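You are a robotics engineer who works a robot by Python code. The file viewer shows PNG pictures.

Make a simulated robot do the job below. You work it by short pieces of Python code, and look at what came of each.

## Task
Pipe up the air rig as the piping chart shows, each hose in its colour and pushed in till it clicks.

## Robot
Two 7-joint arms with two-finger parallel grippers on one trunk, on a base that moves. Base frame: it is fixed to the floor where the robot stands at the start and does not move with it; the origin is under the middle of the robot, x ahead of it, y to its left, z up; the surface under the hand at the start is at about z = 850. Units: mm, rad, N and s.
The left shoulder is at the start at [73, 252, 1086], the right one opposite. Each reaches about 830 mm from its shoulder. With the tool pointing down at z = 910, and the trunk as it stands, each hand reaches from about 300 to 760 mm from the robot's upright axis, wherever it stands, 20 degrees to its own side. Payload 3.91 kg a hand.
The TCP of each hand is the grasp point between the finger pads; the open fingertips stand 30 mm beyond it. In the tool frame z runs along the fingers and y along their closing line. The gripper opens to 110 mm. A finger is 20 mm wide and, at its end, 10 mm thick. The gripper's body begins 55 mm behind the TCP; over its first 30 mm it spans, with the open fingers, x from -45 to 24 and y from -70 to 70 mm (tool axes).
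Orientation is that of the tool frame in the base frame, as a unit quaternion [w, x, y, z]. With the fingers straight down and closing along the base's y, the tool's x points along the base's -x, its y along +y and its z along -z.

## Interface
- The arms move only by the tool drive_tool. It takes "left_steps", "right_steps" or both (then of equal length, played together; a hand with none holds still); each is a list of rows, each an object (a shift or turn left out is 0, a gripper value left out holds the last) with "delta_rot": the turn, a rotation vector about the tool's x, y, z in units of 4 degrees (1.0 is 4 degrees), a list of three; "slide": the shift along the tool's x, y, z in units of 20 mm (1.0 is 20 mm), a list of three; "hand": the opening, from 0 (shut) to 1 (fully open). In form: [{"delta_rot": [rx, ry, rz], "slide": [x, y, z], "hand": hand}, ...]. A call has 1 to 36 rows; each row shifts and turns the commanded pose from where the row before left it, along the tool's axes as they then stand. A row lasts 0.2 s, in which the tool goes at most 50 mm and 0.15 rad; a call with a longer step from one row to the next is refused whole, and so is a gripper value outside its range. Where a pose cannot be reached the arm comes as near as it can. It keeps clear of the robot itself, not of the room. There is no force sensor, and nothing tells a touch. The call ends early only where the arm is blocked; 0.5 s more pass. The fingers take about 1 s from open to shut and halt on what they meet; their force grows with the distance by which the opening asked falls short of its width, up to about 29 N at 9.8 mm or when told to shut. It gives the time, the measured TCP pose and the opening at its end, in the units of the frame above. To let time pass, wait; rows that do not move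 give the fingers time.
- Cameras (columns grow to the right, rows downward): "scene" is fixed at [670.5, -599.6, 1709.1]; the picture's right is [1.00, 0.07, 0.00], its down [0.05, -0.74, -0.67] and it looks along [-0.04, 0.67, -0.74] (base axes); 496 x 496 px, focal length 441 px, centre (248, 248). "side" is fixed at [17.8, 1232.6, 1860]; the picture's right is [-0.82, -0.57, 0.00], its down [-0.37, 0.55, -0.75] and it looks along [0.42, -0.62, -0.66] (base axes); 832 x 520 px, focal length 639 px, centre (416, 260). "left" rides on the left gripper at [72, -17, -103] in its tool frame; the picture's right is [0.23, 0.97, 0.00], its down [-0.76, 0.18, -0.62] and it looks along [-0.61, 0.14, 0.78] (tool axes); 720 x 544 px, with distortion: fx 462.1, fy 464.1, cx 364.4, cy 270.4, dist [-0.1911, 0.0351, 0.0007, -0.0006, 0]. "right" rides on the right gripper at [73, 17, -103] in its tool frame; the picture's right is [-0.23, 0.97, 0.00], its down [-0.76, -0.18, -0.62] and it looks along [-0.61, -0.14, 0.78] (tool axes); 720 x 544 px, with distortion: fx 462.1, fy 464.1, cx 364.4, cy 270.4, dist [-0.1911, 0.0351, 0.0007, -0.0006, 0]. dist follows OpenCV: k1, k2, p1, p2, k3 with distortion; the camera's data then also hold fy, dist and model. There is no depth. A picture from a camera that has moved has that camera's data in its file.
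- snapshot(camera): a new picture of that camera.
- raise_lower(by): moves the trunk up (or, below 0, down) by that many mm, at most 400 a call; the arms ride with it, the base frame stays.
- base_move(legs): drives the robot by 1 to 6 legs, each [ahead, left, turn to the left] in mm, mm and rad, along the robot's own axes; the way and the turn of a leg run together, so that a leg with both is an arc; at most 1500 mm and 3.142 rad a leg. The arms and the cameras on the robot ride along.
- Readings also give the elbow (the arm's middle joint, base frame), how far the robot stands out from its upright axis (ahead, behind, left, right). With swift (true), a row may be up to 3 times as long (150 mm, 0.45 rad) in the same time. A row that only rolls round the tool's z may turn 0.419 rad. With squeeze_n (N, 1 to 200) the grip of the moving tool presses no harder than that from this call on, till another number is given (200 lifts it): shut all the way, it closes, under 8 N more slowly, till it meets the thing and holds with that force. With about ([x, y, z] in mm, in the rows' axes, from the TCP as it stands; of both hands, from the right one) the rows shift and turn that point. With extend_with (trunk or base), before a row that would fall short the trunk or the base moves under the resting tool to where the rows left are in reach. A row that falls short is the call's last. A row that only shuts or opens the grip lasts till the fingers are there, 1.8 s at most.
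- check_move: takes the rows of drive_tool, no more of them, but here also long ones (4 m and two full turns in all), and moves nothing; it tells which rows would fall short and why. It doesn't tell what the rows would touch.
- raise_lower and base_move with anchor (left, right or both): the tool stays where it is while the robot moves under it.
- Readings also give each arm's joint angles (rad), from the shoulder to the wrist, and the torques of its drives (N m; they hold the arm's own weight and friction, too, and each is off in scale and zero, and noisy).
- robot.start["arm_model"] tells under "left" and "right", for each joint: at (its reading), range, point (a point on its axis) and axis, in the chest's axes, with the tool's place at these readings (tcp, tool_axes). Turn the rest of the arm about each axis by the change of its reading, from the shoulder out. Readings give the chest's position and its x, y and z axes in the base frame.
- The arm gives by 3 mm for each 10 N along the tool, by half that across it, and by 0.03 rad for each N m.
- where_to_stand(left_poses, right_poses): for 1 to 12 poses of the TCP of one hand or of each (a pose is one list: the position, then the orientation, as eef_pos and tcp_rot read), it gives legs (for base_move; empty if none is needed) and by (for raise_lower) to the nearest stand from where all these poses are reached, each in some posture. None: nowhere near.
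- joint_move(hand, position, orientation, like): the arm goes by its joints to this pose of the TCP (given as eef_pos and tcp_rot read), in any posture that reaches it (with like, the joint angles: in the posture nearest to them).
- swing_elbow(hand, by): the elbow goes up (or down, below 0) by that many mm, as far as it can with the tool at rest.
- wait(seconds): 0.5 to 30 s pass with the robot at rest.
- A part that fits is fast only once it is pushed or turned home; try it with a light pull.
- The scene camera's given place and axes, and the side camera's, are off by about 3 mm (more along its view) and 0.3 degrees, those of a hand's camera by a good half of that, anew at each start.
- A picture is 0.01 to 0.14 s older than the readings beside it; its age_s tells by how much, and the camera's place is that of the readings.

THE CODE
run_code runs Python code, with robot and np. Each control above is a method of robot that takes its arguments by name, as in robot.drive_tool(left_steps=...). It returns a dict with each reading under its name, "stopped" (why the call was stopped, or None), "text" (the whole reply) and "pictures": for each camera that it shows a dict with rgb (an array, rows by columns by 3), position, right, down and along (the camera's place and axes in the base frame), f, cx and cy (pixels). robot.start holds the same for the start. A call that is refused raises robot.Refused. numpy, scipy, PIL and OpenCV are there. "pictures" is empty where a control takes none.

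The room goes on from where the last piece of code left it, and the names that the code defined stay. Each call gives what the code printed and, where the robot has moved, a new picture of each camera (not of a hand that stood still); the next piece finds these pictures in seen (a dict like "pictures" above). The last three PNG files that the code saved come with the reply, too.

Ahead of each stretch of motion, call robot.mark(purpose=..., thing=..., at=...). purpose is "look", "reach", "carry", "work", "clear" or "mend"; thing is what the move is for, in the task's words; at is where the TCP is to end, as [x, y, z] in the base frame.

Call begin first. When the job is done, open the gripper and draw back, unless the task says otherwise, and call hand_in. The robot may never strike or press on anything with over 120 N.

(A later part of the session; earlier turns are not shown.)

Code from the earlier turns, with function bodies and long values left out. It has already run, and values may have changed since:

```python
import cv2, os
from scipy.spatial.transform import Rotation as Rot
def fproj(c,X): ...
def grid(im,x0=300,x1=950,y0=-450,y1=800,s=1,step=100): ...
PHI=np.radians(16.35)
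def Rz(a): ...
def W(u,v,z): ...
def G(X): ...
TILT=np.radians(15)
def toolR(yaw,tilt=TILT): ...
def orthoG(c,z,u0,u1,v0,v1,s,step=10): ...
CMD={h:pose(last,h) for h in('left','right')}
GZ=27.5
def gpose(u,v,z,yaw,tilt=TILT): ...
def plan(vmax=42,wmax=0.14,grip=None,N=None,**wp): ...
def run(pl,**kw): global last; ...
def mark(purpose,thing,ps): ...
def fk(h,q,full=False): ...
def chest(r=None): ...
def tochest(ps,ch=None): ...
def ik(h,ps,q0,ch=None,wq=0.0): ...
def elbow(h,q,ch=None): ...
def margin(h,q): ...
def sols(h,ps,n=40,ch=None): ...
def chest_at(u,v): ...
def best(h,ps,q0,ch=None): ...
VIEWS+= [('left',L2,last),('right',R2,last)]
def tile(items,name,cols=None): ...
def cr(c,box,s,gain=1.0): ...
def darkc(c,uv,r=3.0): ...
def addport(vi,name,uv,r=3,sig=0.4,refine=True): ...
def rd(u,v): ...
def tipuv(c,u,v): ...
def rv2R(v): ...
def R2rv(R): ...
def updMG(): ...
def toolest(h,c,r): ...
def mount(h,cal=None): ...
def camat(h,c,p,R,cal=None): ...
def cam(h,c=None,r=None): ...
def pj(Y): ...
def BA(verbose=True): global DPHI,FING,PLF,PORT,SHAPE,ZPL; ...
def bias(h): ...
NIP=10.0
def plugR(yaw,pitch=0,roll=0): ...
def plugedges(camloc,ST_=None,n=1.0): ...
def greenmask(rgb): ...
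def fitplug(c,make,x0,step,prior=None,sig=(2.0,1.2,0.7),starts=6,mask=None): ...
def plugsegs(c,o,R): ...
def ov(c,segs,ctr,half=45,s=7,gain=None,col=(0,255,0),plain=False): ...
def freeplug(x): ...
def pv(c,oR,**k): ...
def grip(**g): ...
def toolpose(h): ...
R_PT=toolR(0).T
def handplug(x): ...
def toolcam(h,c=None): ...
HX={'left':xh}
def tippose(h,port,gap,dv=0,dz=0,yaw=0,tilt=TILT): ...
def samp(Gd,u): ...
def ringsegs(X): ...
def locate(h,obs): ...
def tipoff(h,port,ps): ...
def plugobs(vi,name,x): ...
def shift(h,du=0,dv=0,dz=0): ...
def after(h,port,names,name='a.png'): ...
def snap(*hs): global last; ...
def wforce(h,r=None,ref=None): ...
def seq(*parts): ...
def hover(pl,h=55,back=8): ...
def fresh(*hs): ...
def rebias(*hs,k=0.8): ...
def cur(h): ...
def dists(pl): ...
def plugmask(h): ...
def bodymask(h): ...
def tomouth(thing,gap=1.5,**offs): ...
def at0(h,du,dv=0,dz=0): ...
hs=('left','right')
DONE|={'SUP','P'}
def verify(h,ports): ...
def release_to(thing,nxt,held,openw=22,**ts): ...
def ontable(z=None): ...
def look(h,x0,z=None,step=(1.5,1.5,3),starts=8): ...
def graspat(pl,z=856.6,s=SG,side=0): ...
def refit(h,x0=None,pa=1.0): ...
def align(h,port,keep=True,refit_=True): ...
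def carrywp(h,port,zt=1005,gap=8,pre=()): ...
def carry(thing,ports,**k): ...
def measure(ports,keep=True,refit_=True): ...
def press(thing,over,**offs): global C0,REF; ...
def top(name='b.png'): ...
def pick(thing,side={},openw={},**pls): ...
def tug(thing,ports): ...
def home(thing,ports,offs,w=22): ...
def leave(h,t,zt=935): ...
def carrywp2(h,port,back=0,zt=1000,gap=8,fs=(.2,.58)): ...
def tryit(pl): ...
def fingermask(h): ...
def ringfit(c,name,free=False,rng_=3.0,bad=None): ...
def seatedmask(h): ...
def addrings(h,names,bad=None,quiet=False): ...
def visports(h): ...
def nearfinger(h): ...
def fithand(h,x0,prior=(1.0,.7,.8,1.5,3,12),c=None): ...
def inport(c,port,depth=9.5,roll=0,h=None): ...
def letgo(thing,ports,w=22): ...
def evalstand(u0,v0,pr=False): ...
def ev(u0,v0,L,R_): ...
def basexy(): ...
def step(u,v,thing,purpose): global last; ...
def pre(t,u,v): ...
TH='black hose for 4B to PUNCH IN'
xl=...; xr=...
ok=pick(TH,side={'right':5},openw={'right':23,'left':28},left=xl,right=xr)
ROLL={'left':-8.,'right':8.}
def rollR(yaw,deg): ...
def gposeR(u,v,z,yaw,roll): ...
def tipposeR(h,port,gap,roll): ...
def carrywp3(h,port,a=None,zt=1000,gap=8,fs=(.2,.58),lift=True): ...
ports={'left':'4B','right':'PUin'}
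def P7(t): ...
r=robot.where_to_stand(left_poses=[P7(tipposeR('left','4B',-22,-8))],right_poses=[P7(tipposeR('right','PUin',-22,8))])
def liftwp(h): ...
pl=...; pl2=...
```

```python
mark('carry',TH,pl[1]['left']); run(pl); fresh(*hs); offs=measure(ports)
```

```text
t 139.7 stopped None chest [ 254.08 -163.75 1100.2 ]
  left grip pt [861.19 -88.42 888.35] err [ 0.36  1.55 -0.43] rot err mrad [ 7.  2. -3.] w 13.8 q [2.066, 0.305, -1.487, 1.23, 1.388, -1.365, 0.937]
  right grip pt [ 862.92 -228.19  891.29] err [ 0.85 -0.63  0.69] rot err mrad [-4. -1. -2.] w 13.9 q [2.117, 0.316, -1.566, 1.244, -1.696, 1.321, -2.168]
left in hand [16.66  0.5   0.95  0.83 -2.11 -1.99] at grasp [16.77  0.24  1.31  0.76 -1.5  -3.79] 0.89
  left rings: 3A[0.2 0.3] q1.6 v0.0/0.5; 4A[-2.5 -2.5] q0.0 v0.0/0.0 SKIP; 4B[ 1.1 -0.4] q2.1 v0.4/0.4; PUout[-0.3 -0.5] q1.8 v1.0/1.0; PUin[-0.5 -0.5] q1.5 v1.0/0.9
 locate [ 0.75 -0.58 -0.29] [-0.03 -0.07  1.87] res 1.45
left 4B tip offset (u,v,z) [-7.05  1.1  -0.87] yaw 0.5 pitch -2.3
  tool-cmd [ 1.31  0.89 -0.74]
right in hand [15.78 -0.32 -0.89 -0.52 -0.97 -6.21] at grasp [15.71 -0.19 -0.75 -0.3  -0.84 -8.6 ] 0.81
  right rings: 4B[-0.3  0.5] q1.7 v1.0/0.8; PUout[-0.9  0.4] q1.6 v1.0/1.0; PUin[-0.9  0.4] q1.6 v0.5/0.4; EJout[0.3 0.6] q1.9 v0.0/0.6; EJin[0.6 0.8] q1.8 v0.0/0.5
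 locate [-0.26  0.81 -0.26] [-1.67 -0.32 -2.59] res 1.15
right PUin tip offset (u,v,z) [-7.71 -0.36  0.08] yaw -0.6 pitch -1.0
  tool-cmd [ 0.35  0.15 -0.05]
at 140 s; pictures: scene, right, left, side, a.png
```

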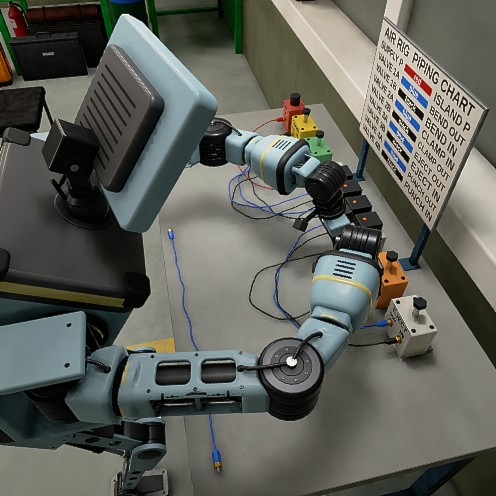

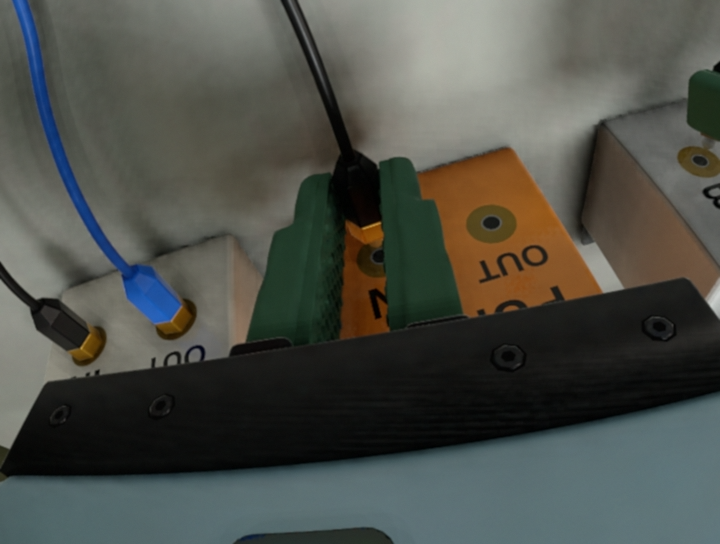

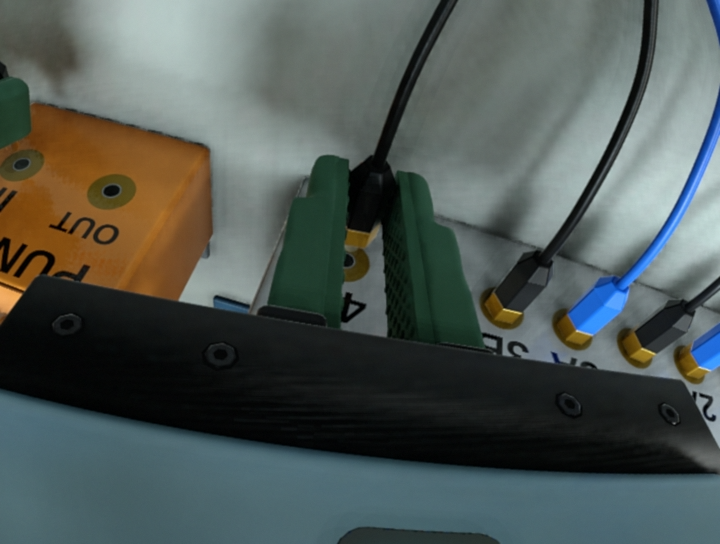

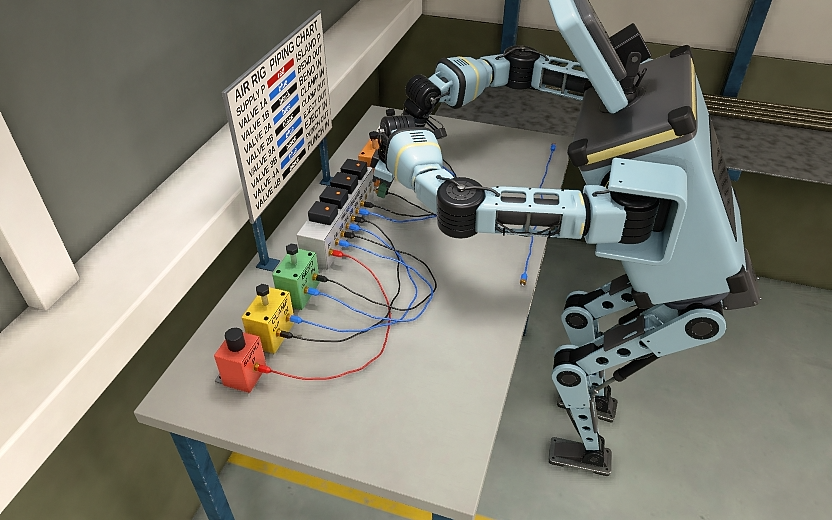

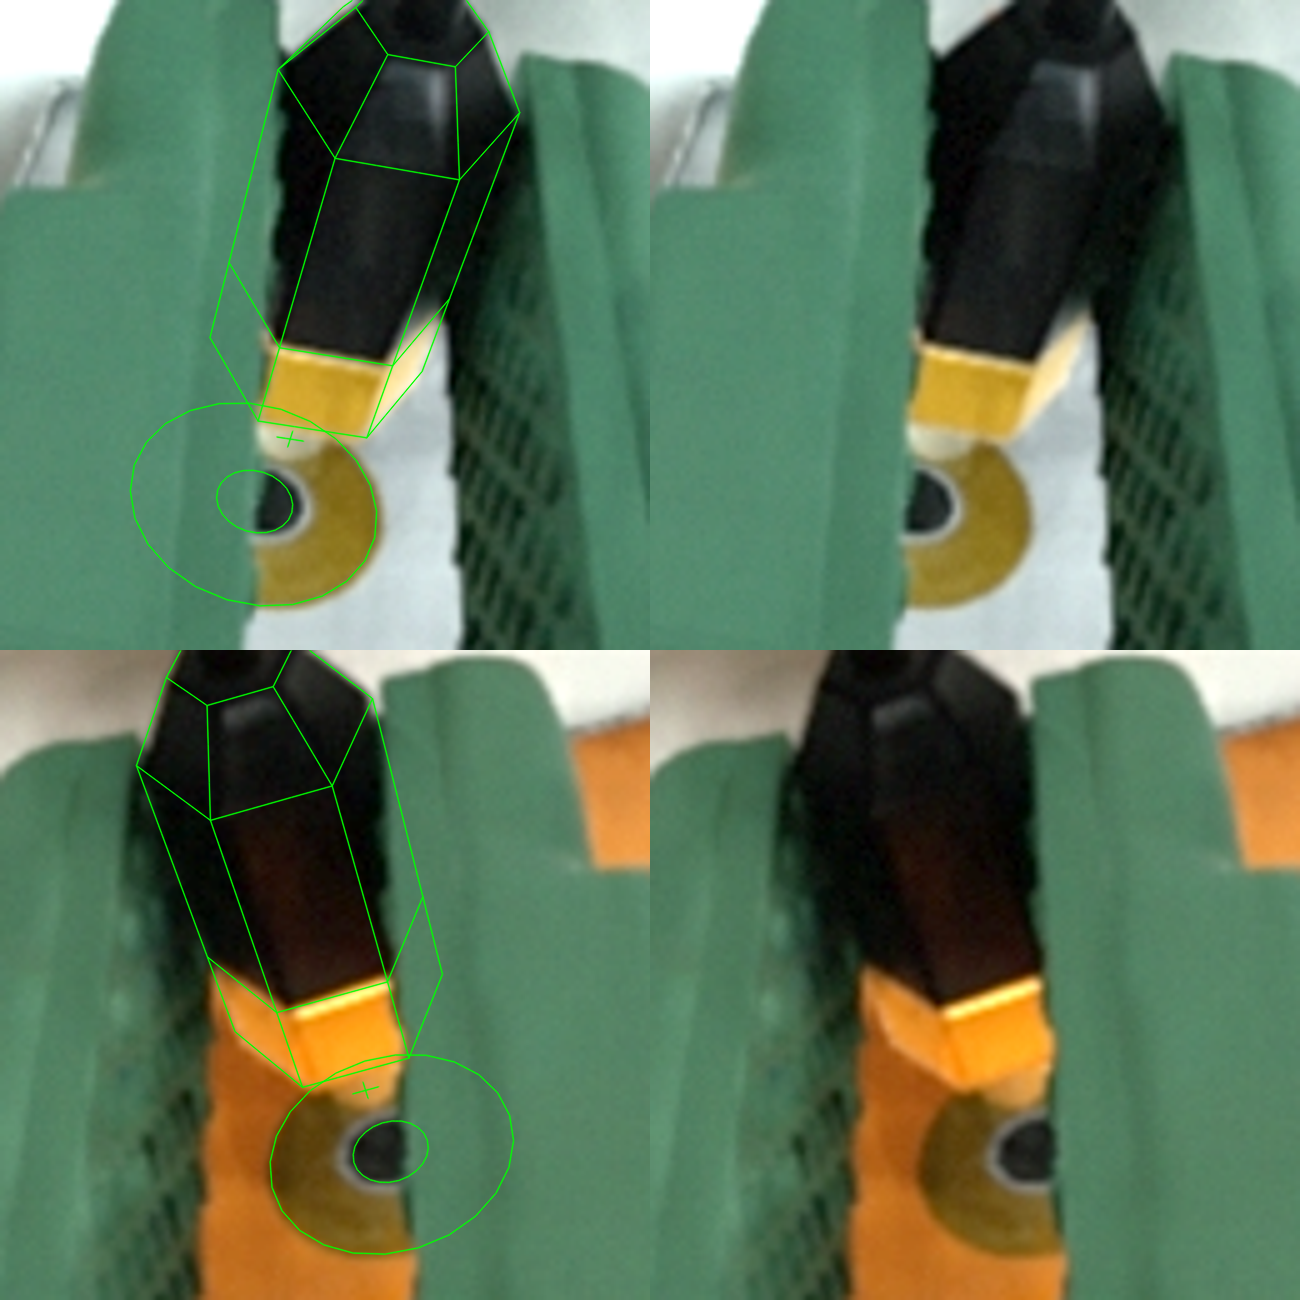

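```python
def letgo(thing,ports,w=22):
    mark('clear',thing,CMD[list(ports)[0]]); run(seq(('grip',{h:w for h in ports}))); DONE.update(ports.values()); fresh(*ports); ims=[]
    for h,p_ in ports.items():
        obs=addrings(h,visports(h),bodymask(h),quiet=True); ps=locate(h,obs) if obs else toolpose(h)
        ims+=list(inport(camat(h,seen[h],*ps),p_,9.5,HX[h][5]+ROLL[h],h))
    tile(ims,'a.png',2)
bias={h:G(toolpose(h)[0]-CMD[h][0])[0] for h in hs}; print(bias)
TUG={h:bias[h]+3.2 for h in hs}
print(home(TH,ports,offs,w=21))
```

```text
{'left': np.float64(0.5567107389532185), 'right': np.float64(0.6159312713450367)}
t 141.7 stopped None chest [ 249.69 -162.36 1099.7 ]
  left grip pt [878.73 -89.66 888.54] err [-9.13  0.9  -0.4 ] rot err mrad [ 8. 19. -0.] w 13.8 q [2.063, 0.237, -1.471, 1.066, 1.408, -1.372, 0.84]
  right grip pt [ 880.55 -228.97  890.11] err [-9.01 -1.36  0.37] rot err mrad [-9. 22.  0.] w 13.9 q [2.108, 0.246, -1.557, 1.073, -1.667, 1.333, -2.276]
force {'left': 21.6, 'right': 19.9}
left in hand [16.77  0.43  0.99  0.88 -1.92  0.26] at grasp [16.77  0.24  1.31  0.76 -1.5  -3.79] 0.89
  left rings: 2B[-1.   0.5] q1.9 v0.0/0.6; 3A[-0.7  0.5] q1.8 v0.0/0.6; 3B[-0.6  0.3] q1.9 v0.0/0.5; 4A[ 5.2 -3.6] q0.1 v0.0/0.3 SKIP; 4B[-0.8  0.7] q1.4 v0.0/0.2 SKIP; PUout[-1.  -0.3] q1.7 v1.0/1.0
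 locate [ 0.19  0.64 -0.2 ] [-0.8  -0.23  1.73] res 0.39
left 4B tip offset (u,v,z) [10.22  0.7  -1.24] yaw 0.7 pitch -3.1
  tool-cmd [-8.55  1.11 -0.9 ]
right in hand [ 15.83  -0.33  -0.84  -0.69  -0.5  -10.91] at grasp [15.71 -0.19 -0.75 -0.3  -0.84 -8.6 ] 0.91
  right rings: PUout[-1.3 -0.4] q1.6 v1.0/1.0; PUin[-0.7  1.1] q1.0 v0.0/0.2 SKIP; EJout[-0.3  0.4] q1.6 v0.0/0.4; EJin[-0.1  0.4] q1.5 v0.0/0.4
 locate [-0.44  1.06  0.65] [ 1.45  0.4  -1.15] res 0.66
right PUin tip offset (u,v,z) [ 9.43 -0.65 -0.07] yaw -0.7 pitch -1.8
  tool-cmd [-10.07  -0.2    1.05]
t 142.5 stopped None chest [ 255.59 -163.56 1100.6 ]
  left grip pt [878.53 -88.99 887.92] err [ 2.61  1.85 -1.2 ] rot err mrad [-3. -2.  1.] w 13.8 q [2.059, 0.269, -1.47, 1.138, 1.384, -1.358, 0.883]
  right grip pt [ 880.64 -226.7   890.03] err [3.79 0.71 0.07] rot err mrad [-1. -6.  0.] w 13.9 q [2.11, 0.281, -1.559, 1.152, -1.693, 1.311, -2.227]
force {'left': -3.3, 'right': -3.6}
  left rings: 2B[ 0.1 -0. ] q1.5 v0.0/0.4; 3A[ 0.2 -0.1] q1.5 v0.0/0.4; 3B[ 0.4 -0.1] q1.6 v0.0/0.4; 4A[26.6 21.8] q1.5 v1.0/0.4 SKIP; 4B[ 0.2 -0.3] q1.4 v0.0/0.2 SKIP; PUout[-1.2 -1.2] q1.7 v1.0/1.0
 locate [ 0.85  0.22 -0.06] [-1.84 -0.72  2.43] res 0.67
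left 4B tip offset (u,v,z) [ 9.68  1.17 -0.92] yaw 0.7 pitch -1.9
  tool-cmd [ 2.85  1.81 -1.33]
  right rings: PUout[-0.3 -0.4] q1.6 v1.0/1.0; PUin[0.3 1.1] q1.0 v0.0/0.2 SKIP; EJout[0.3 0.2] q1.8 v0.0/0.5; EJin[0.5 0.2] q1.7 v0.0/0.5
 locate [-0.29  0.21  0.49] [ 0.84  0.21 -1.04] res 0.46
right PUin tip offset (u,v,z) [ 9.68 -0.54 -0.18] yaw -0.7 pitch -0.3
  tool-cmd [ 2.87 -0.26  0.02]
t 143.3 stopped None chest [ 254.39 -162.69 1100.8 ]
  left grip pt [876.24 -89.68 888.72] err [ 0.32  1.17 -0.4 ] rot err mrad [-3. -2.  1.] w 20.8 q [2.059, 0.274, -1.468, 1.148, 1.382, -1.36, 0.89]
  right grip pt [ 877.02 -229.78  889.39] err [ 0.36 -2.45 -0.53] rot err mrad [ 3.  2. -3.] w 20.6 q [2.108, 0.284, -1.557, 1.155, -1.688, 1.314, -2.227]
 locate [ 0.28  0.53 -0.54] [0.16 0.11 2.04] res 0.82
4B depth,v,z,yaw,pitch,roll [ 9.88  0.23 -0.11 -0.   -0.9  -8.28] 1.3
 locate [-1.17  1.13  0.24] [ 0.33  0.33 -0.14] res 0.56
PUin depth,v,z,yaw,pitch,roll [ 9.73 -0.01 -0.06 -0.17 -0.24 -1.03] 1.37
True
at 143 s; pictures: scene, right, left, side, b.png, a.png
```

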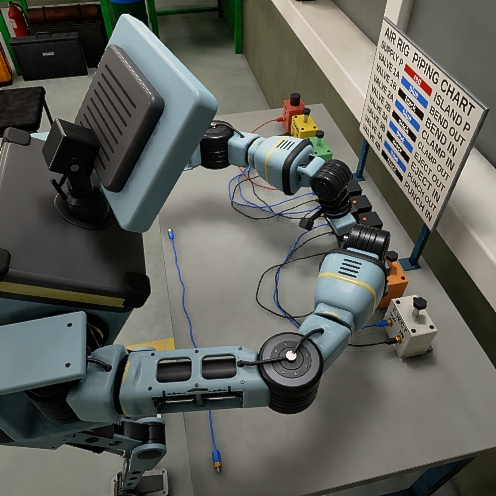

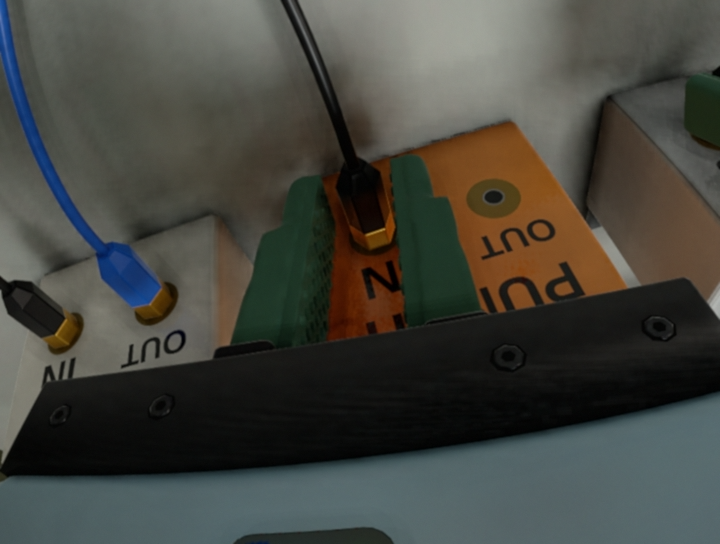

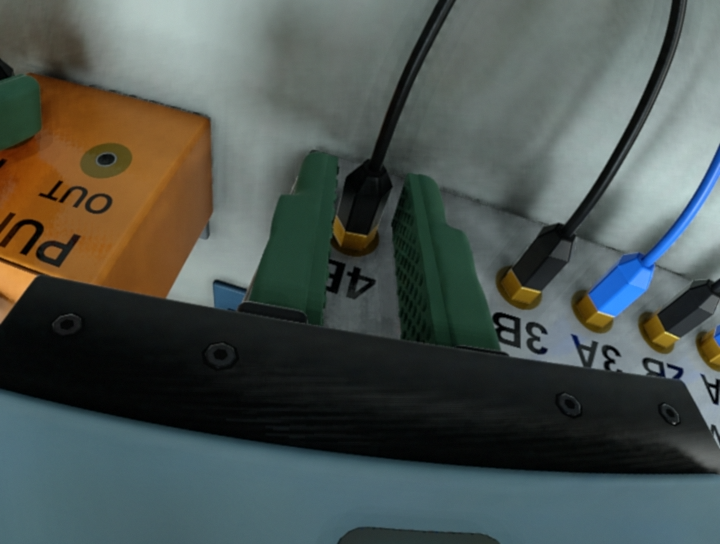

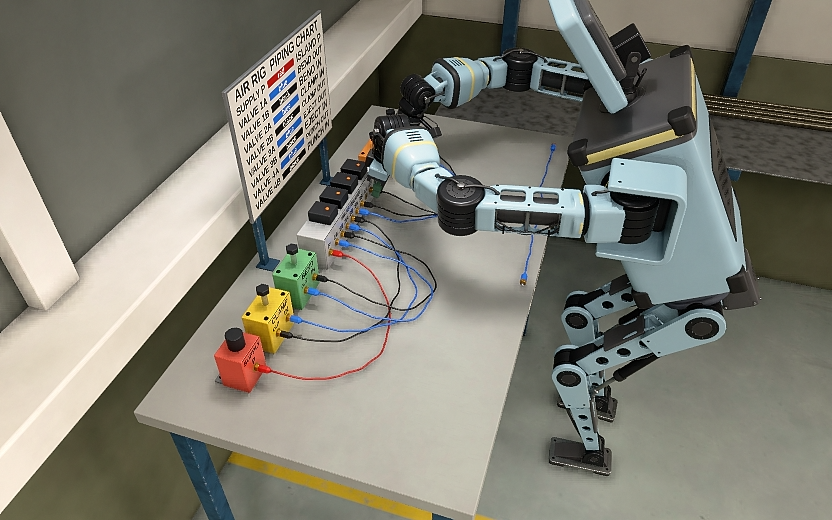

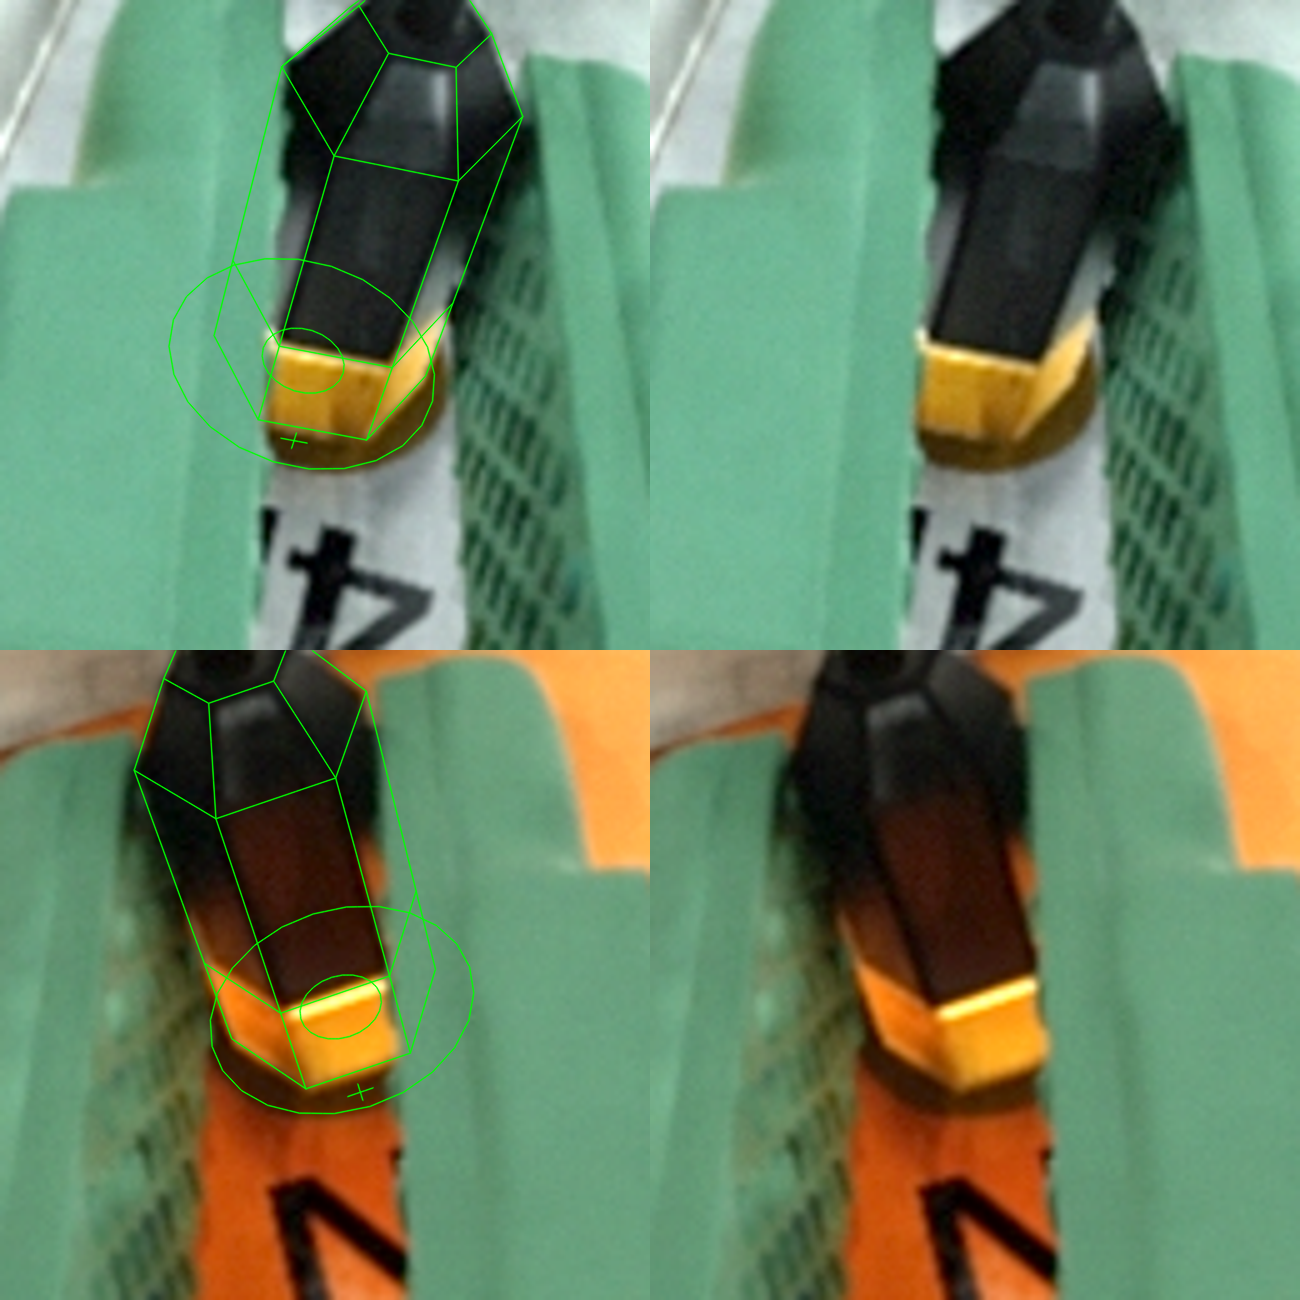

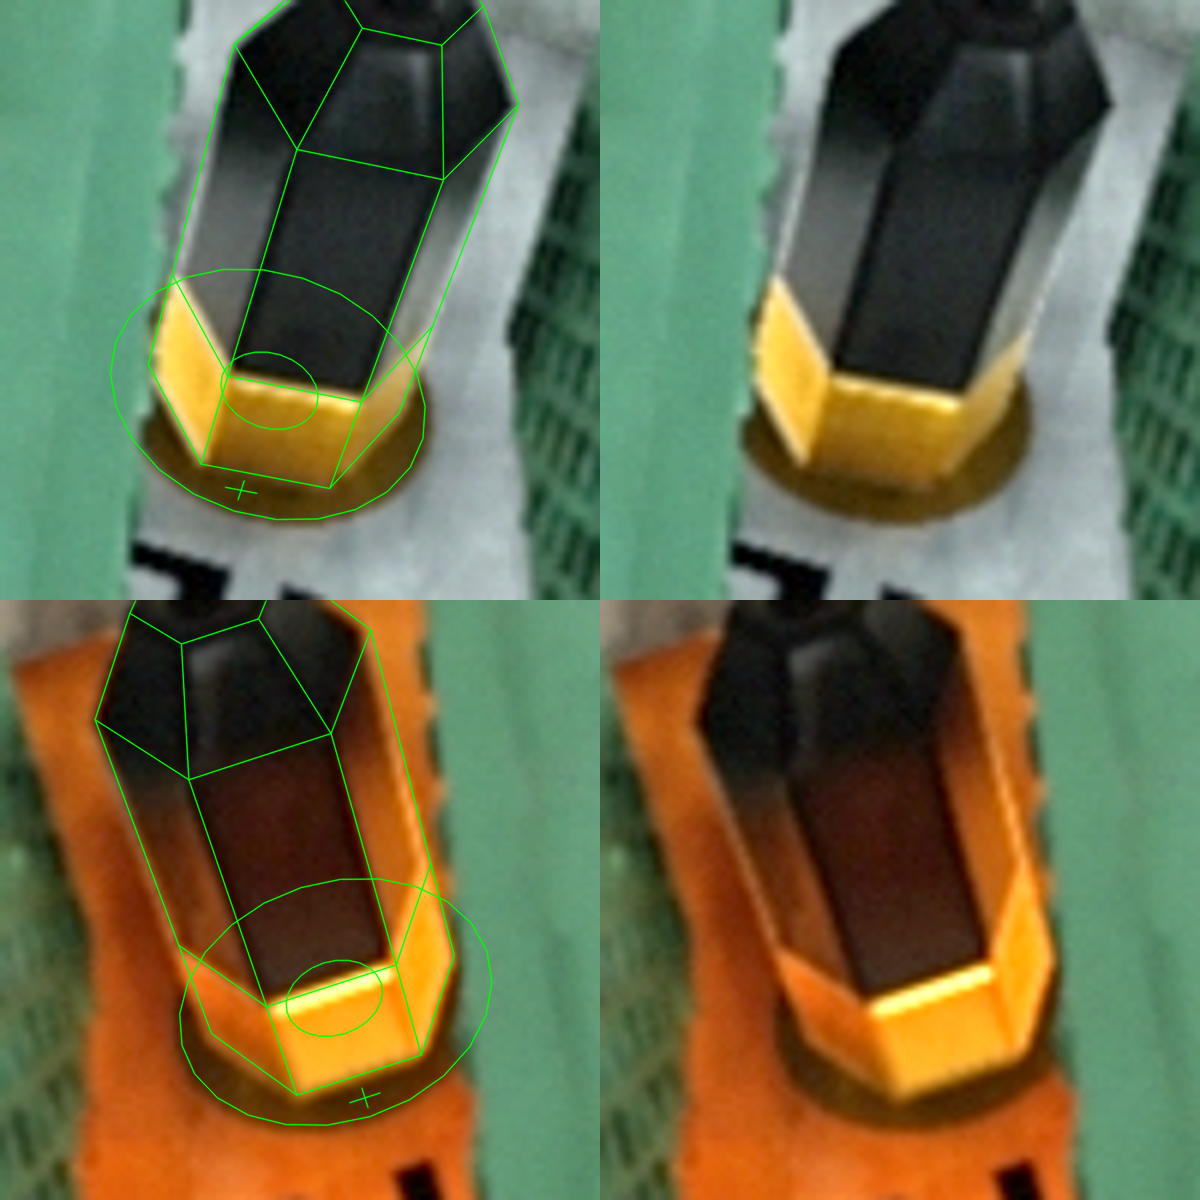

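```python
ims=[]
for i,(h,c,r) in list(enumerate(VIEWS))[-34:]:
    if 129<r['t']<135.5:
        cc=cam(h,c,r)
        if h=='left': im=orthoG(cc,856.6,425,485,60,140,5,10)
        else: im=orthoG(cc,856.6,450,510,-550,-470,5,10)
        key=(h,r['t'])
        if key not in [k for k,_ in ims]: ims.append((key,im))
print([k for k,_ in ims]); tile([im for _,im in ims],'c.png',4)
```

```text
[('left', 129.9), ('right', 129.9), ('left', 132.2), ('right', 132.2), ('left', 134.7), ('right', 134.7)]
at 143 s; pictures: c.png
```

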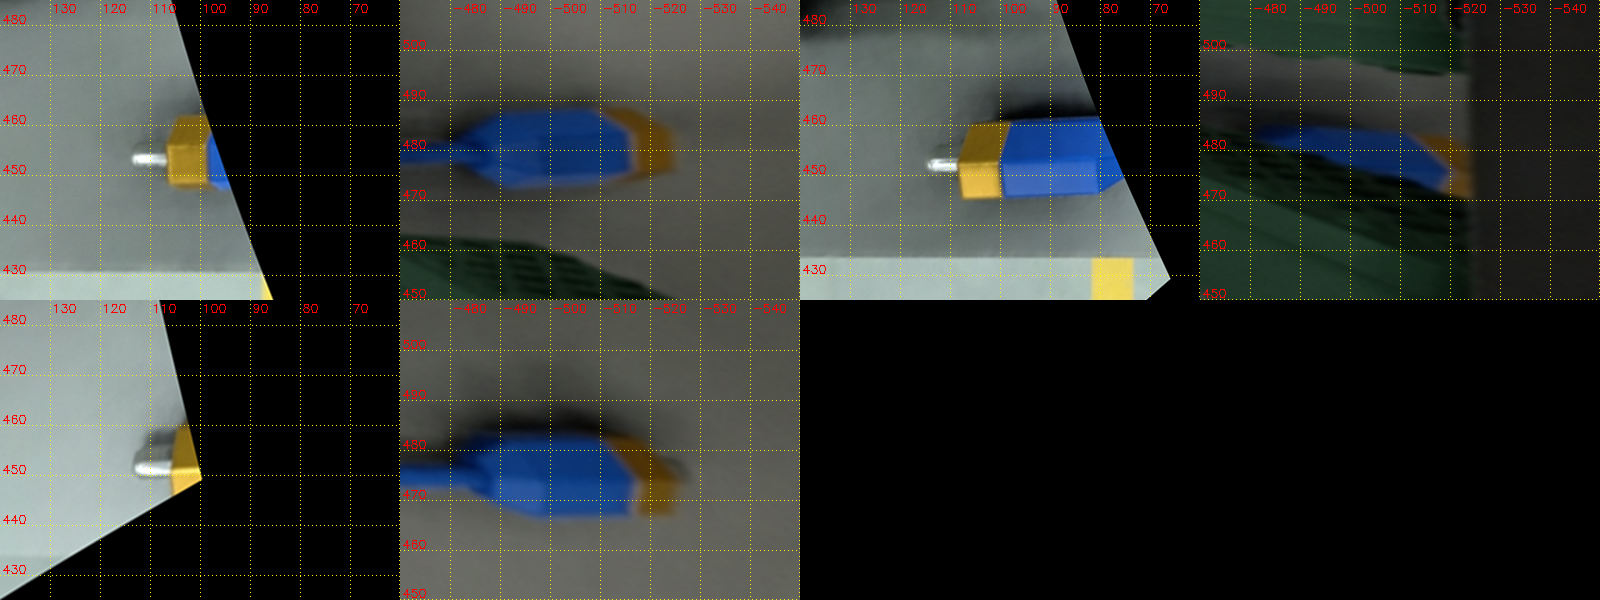

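```python
def leave(h,t,zt=940):
    a=cur(h); b=G(t[0]+t[1]@[0,0,GZ]); d=G(t[1]@R_PT[:,0]); yaw=np.degrees(np.arctan2(d[1],d[0])); p,R=CMD[h]
    return [(p-R@[0,0,32],R),gposeR(min(815,a[0]+(b[0]-a[0])*.45),a[1]+(b[1]-a[1])*.3,zt,yaw*.3,ROLL[h]*.5),t]
bl=np.array([454,105,91.]); br=np.array([478,-517,-90.]); S=(75,-220)
TH='blue hose for 4A to PUNCH OUT'
tl,tr=pre(hover(bl,60),*S),pre(hover(br,60),*S)
pl=plan(left=leave('left',tl),right=leave('right',tr)); print(dists(pl))
if tryit(pl):
    ok=release_to('black hose 4B to PUNCH IN',TH,[],left=tl,right=tr)
    if ok is not False:
        step(*S,TH,'reach')
        xl,a=look('left',bl); xr,b=look('right',br); tile([a,b],'c.png')
```

```text
[[ 873.  -89.  905.  874. -229.  905.  139.]
 [ 855.  -80.  926.  856. -237.  927.  157.]
 [ 820.  -63.  934.  822. -252.  934.  189.]
 [ 787.  -47.  938.  792. -266.  938.  220.]
 [ 757.  -31.  940.  765. -281.  940.  250.]
 [ 729.  -14.  940.  741. -298.  940.  284.]
 [ 703.    4.  940.  718. -315.  940.  319.]
 [ 679.   22.  939.  696. -332.  939.  354.]
 [ 656.   41.  938.  675. -349.  938.  390.]
 [ 635.   60.  936.  655. -366.  936.  427.]
 [ 616.   80.  933.  638. -383.  934.  463.]
 [ 600.  100.  929.  622. -400.  929.  500.]
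 [ 586.  120.  924.  609. -417.  924.  538.]
 [ 580.  133.  919.  603. -428.  919.  562.]
 [ 577.  139.  917.  600. -434.  917.  573.]]
rows 15 max dist 573.0 min 139.0
every row is in reach
every row is in reach
t 146.7 stopped None chest [ 253.98 -163.72 1104.1 ]
  left grip pt [576.69 139.87 916.92] err [-0.22  0.72  0.34] rot err mrad [-3. -4. -1.] w 31.9 q [2.21, 1.059, -1.574, 2.323, 1.593, -1.85, 2.831]
  right grip pt [ 600.6  -435.11  915.11] err [ 0.3  -1.44 -1.46] rot err mrad [ 4.  2. -2.] w 31.9 q [2.264, 0.955, -1.648, 2.25, -1.529, 1.805, -0.279]
base [  76.66 -218.62    0.  ] [135.1, -188.2, 0.299] None
t 148.3 stopped None chest [ 131.86 -221.58 1104.  ]
  left grip pt [453.19  82.27 918.34] err [-0.49 -0.71  0.51] rot err mrad [-0.  2. -1.] w 31.9 q [2.21, 1.058, -1.574, 2.323, 1.593, -1.852, 2.829]
  right grip pt [ 479.49 -492.16  915.14] err [-0.52 -0.11 -0.78] rot err mrad [-0. -1. -1.] w 31.9 q [2.264, 0.955, -1.648, 2.251, -1.534, 1.806, -0.276]
left plug [452.79 104.48  92.42 -12.12] 1.67
right plug [ 476.67 -515.91  -88.19   13.66] 1.52
at 148 s; pictures: scene, right, left, side, c.png
```

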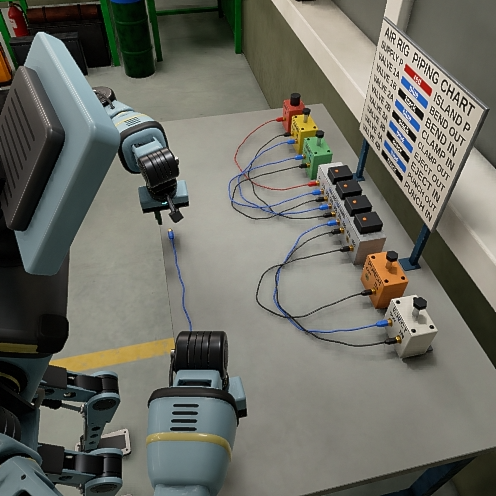

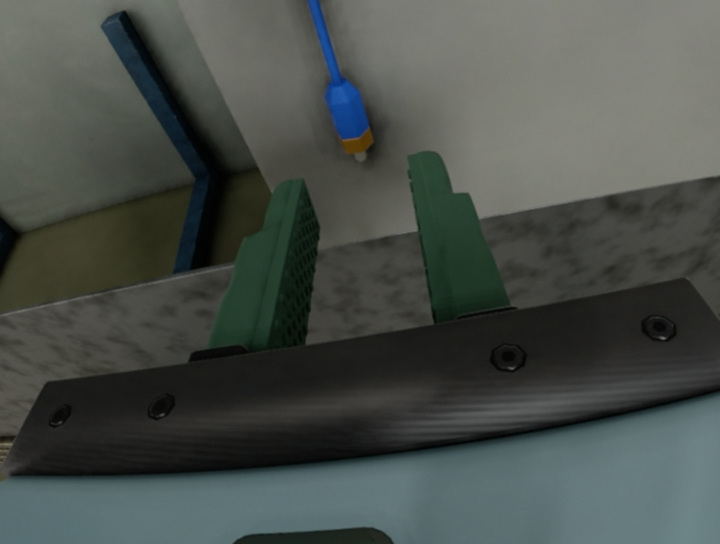

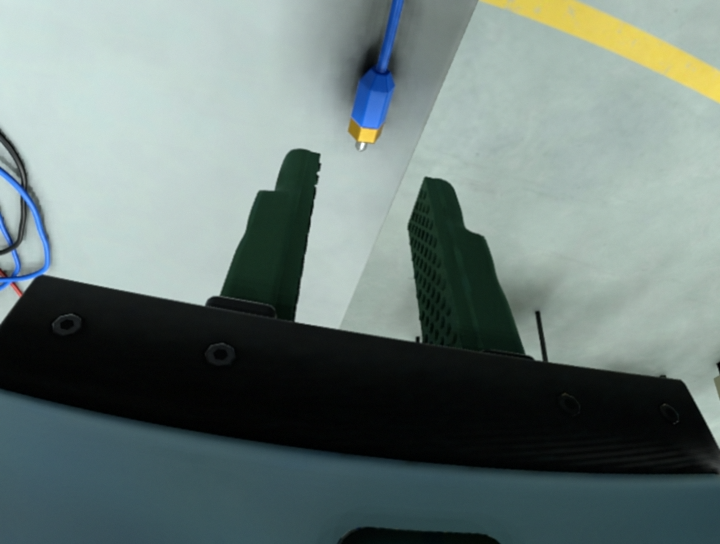

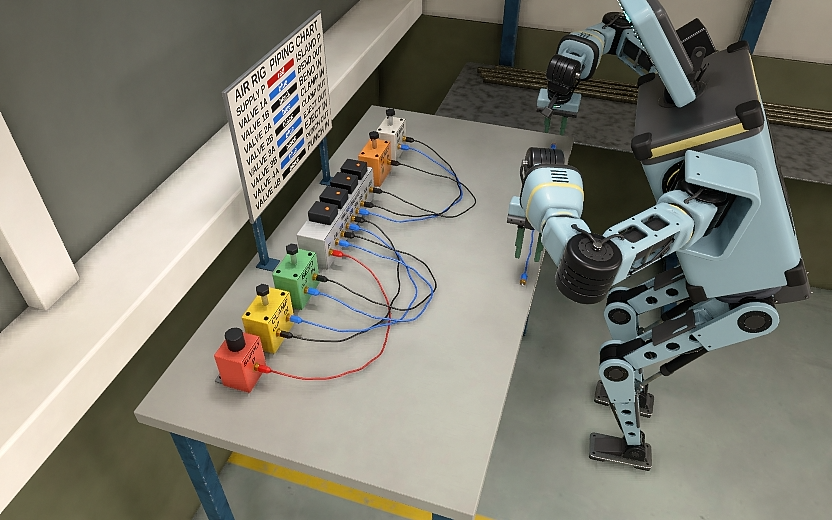

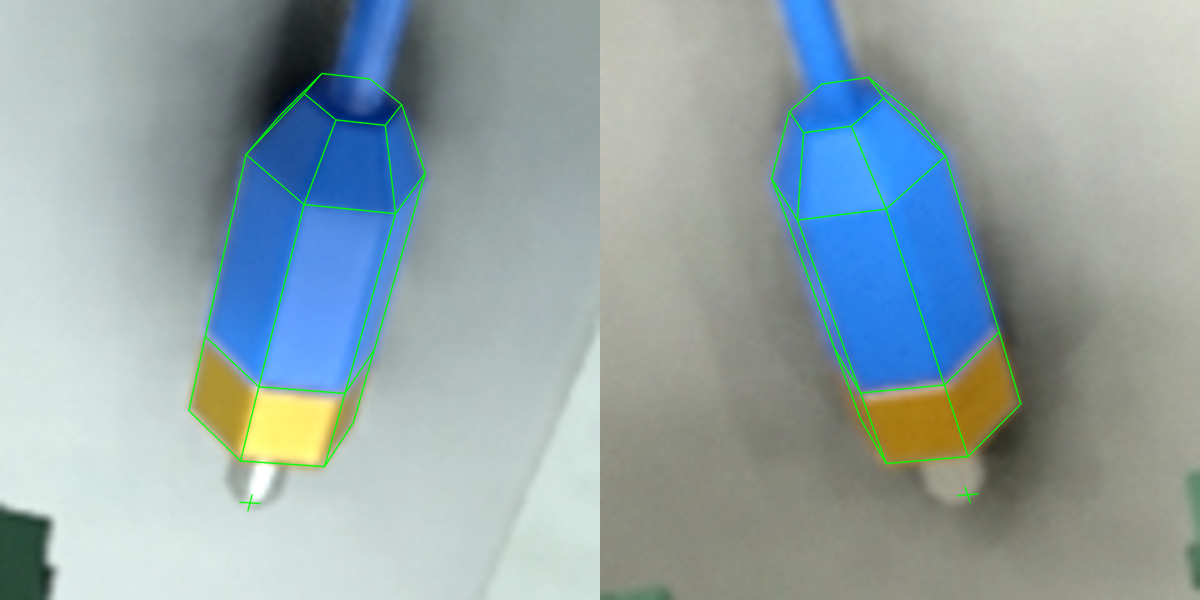

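```python
xr[2]=-89.3; xr[0]=476.5; xl[2]=92.0
ok=pick(TH,openw={'right':28,'left':28},left=xl,right=xr); print(ok)
def front(c,u,v0,v1,z0,z1,s):
    vs=v1-(np.arange(int((v1-v0)*s))+.5)/s; zs=z1-(np.arange(int((z1-z0)*s))+.5)/s
    V,Z=np.meshgrid(vs,zs); pt=np.stack([np.full_like(V,u),V,Z],-1).reshape(-1,3)@Rz(PHI).T
    uv=fproj(c,pt).reshape(V.shape+(2,)).astype(np.float32)
    return grid(cv2.remap(c['rgb'],uv[...,0]-.5,uv[...,1]-.5,cv2.INTER_CUBIC),z0,z1,v0,v1,s,20)
snap('scene','side')
tile([front(seen[k],896,-420,20,840,1020,3) for k in('scene','side')],'b.png',1)
```

```text
every row is in reach
t 150.0 stopped None chest [ 134.33 -221.68 1095.4 ]
  left grip pt [452.99  87.88 856.54] err [-0.35 -0.1   0.74] rot err mrad [-0.  1.  1.] w 14.1 q [2.11, 1.075, -1.639, 2.33, 1.449, -1.773, 2.841]
  right grip pt [ 476.3  -498.92  856.23] err [-0.11  0.48  0.44] rot err mrad [ 0. -4.  2.] w 13.8 q [2.169, 0.983, -1.705, 2.279, -1.674, 1.737, -0.278]
left expected in hand [16.26  0.24  0.77  0.    0.    0.  ]
left in hand [16.25  0.48  0.74  0.79 -0.14 -5.78] 1.37
right expected in hand [16.69 -0.25  0.89  0.    0.    0.  ]
right in hand [16.47 -0.41  0.88 -0.17 -0.73  8.91] 1.22
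True
at 150 s; pictures: scene, right, left, side, c.png, b.png
```

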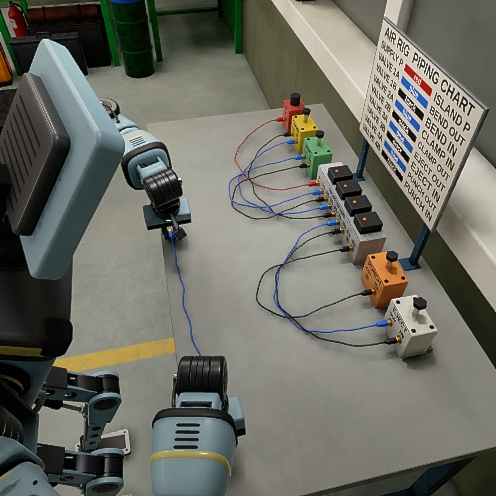

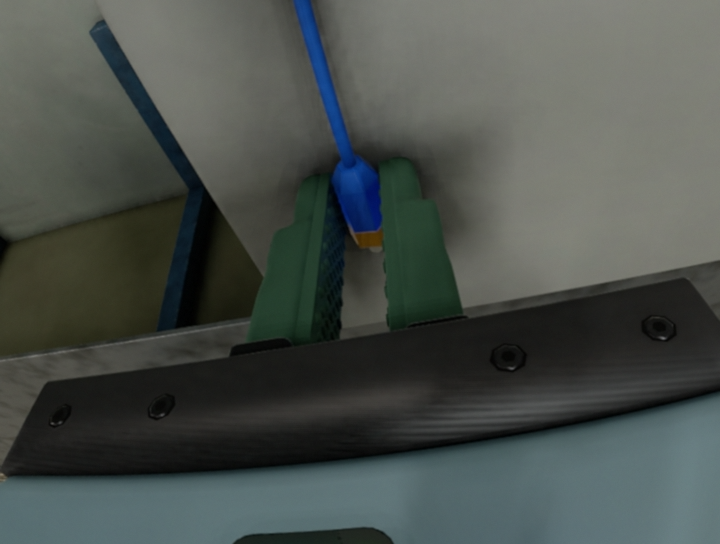

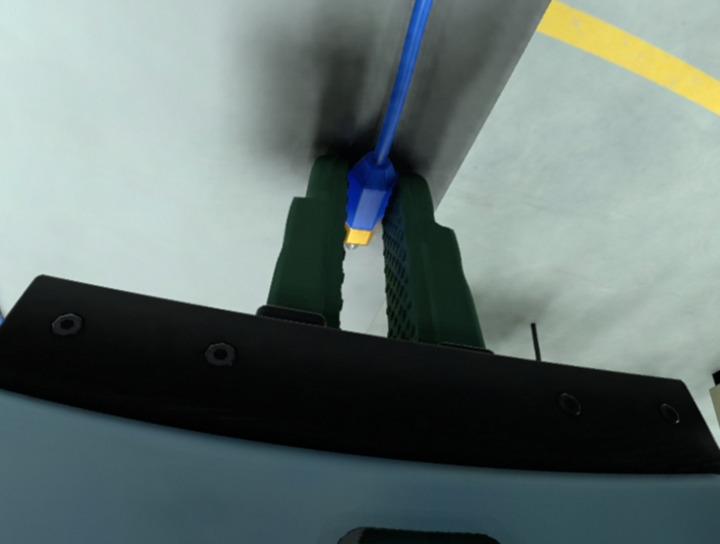

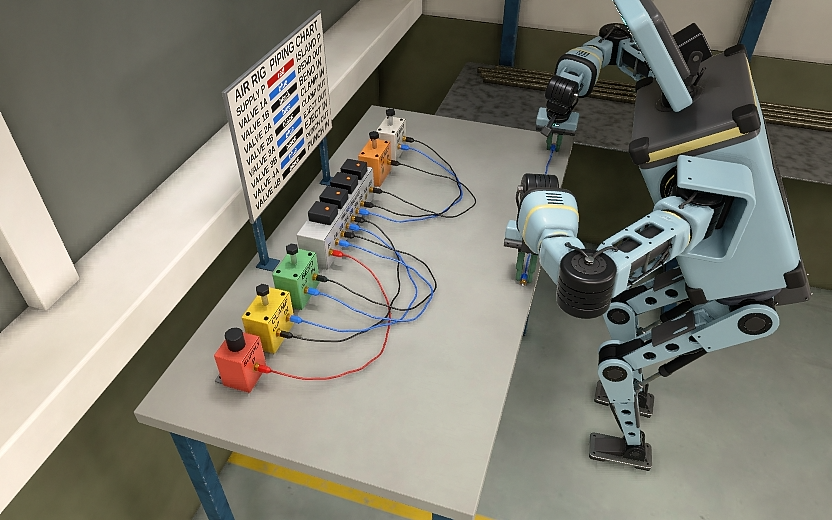

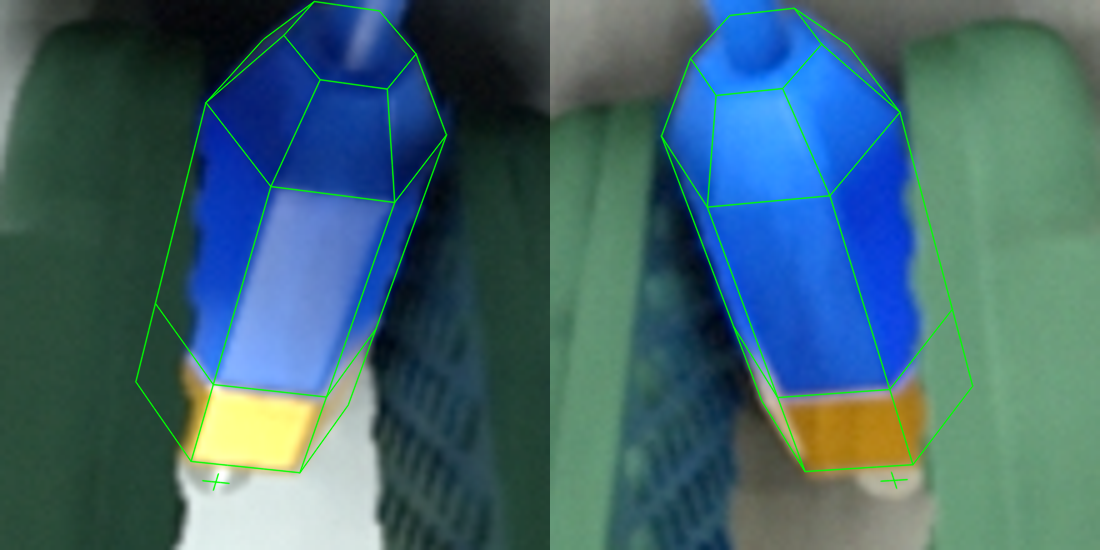

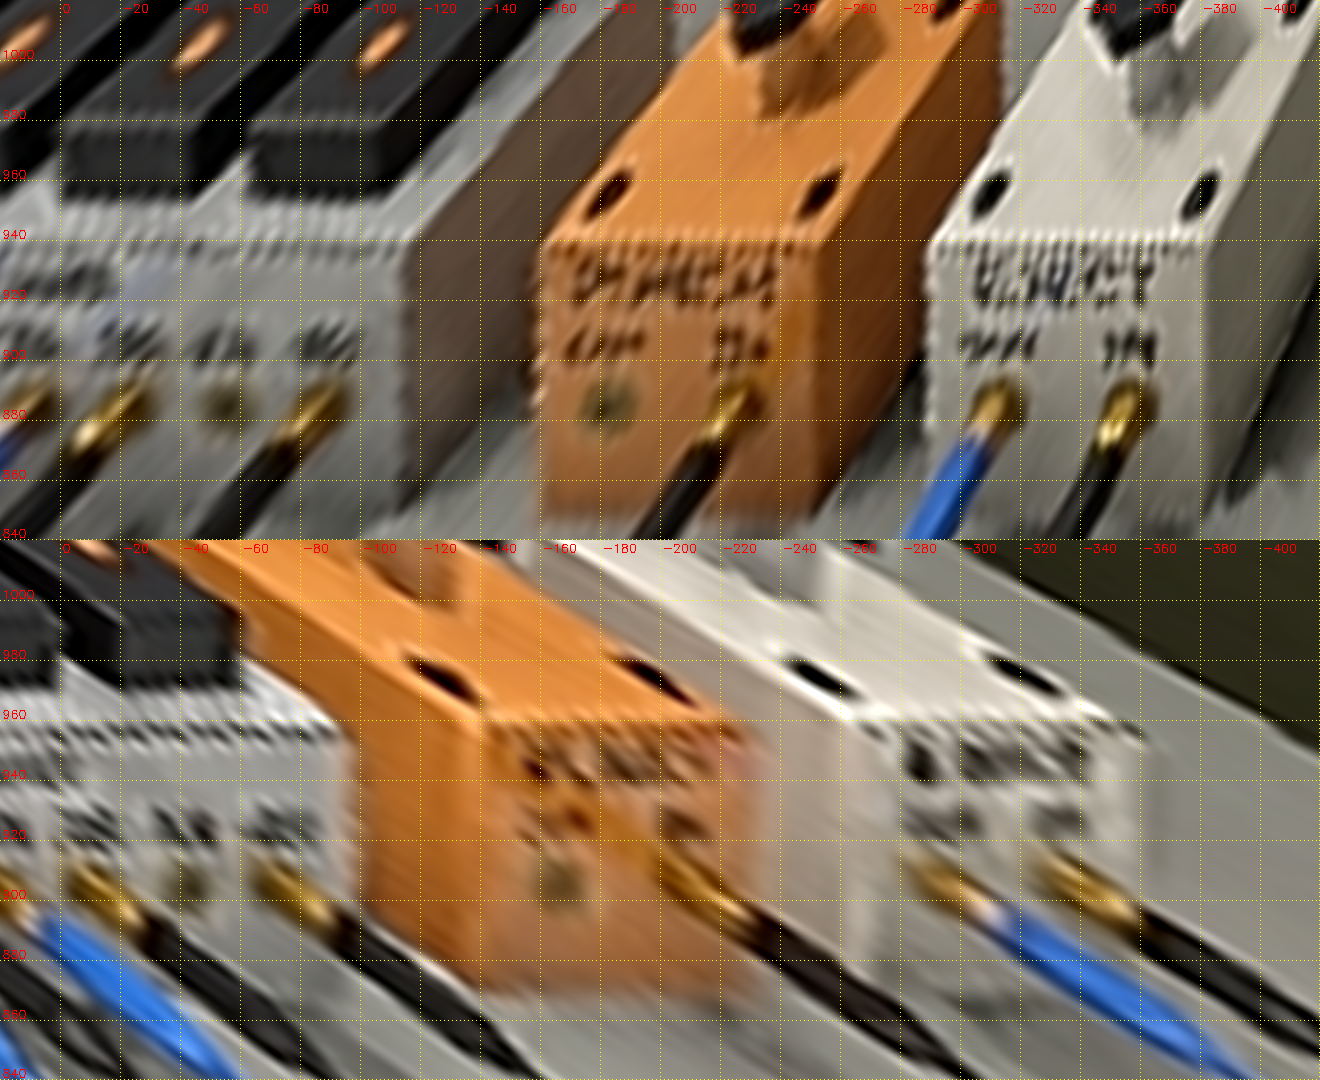

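```python
ROLL={'left':-4.,'right':18.}; ports={'left':'4A','right':'PUout'}
pl=plan(vmax=42,**{h:liftwp(h) for h in hs})
if tryit(pl):
    mark('carry',TH,pl[1]['left']); run(pl)
    step(200,-165,TH,'carry')
    for h in hs:
        xh,s,tc=refit(h); print(h,xh,s); HX[h]=xh
    pl=plan(vmax=42,**{h:carrywp3(h,p,lift=False,fs=(.25,.6)) for h,p in ports.items()}); tryit(pl); print(dists(pl))
    pl2=plan(vmax=42,**{h:carrywp3(h,p,lift=False,fs=(.25,.6))+[tipposeR(h,p,-22,ROLL[h])] for h,p in ports.items()}); tryit(pl2)
```

```text
rows 2 max dist 578.0 min 564.0
every row is in reach
t 151.4 stopped None chest [ 132.65 -221.71 1097.  ]
  left grip pt [464.31  75.67 926.42] err [-1.08 -0.26  0.64] rot err mrad [-2. -1. -1.] w 14.0 q [2.229, 1.035, -1.532, 2.313, 1.593, -1.866, 2.66]
  right grip pt [ 488.66 -485.89  926.61] err [0.36 1.4  0.84] rot err mrad [4. 0. 1.] w 13.8 q [2.288, 0.942, -1.607, 2.25, -1.531, 1.822, -0.466]
base [ 201.26 -166.18    0.  ] [239.9, -102.8, 0.301] None
t 153.2 stopped None chest [ 257.13 -166.83 1097.8 ]
  left grip pt [589.56 131.19 925.43] err [ 0.71 -0.33  0.16] rot err mrad [1. 1. 1.] w 14.0 q [2.227, 1.038, -1.534, 2.314, 1.592, -1.864, 2.658]
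  right grip pt [ 613.3  -432.44  927.56] err [ 0.24 -0.36  0.05] rot err mrad [-1. -1. -0.] w 13.8 q [2.288, 0.939, -1.609, 2.25, -1.534, 1.826, -0.463]
left [16.49  0.46  0.56  0.72 -0.63 -7.03] 1.3423217208259566
right [16.55 -0.19  0.72 -0.23 -1.37 10.16] 1.2098439926463413
rows 14 max dist 553.0 min 125.0
every row is in reach
[[ 599.  127.  934.  623. -426.  936.  553.]
 [ 621.  117.  951.  642. -413.  953.  530.]
 [ 648.  104.  969.  667. -395.  970.  500.]
 [ 676.   91.  981.  693. -377.  982.  468.]
 [ 706.   76.  988.  721. -358.  989.  435.]
 [ 739.   61.  993.  753. -339.  994.  400.]
 [ 772.   44.  997.  784. -319.  998.  364.]
 [ 800.   27. 1000.  807. -295. 1000.  322.]
 [ 818.    9.  998.  817. -265.  997.  274.]
 [ 825.  -16.  982.  826. -233.  980.  216.]
 [ 831.  -44.  956.  834. -202.  955.  158.]
 [ 843.  -55.  921.  842. -185.  920.  130.]
 [ 853.  -58.  897.  853. -183.  897.  125.]
 [ 861.  -58.  889.  861. -183.  889.  125.]]
rows 15 max dist 553.0 min 125.0
every row is in reach
at 154 s; pictures: scene, right, left, side
```

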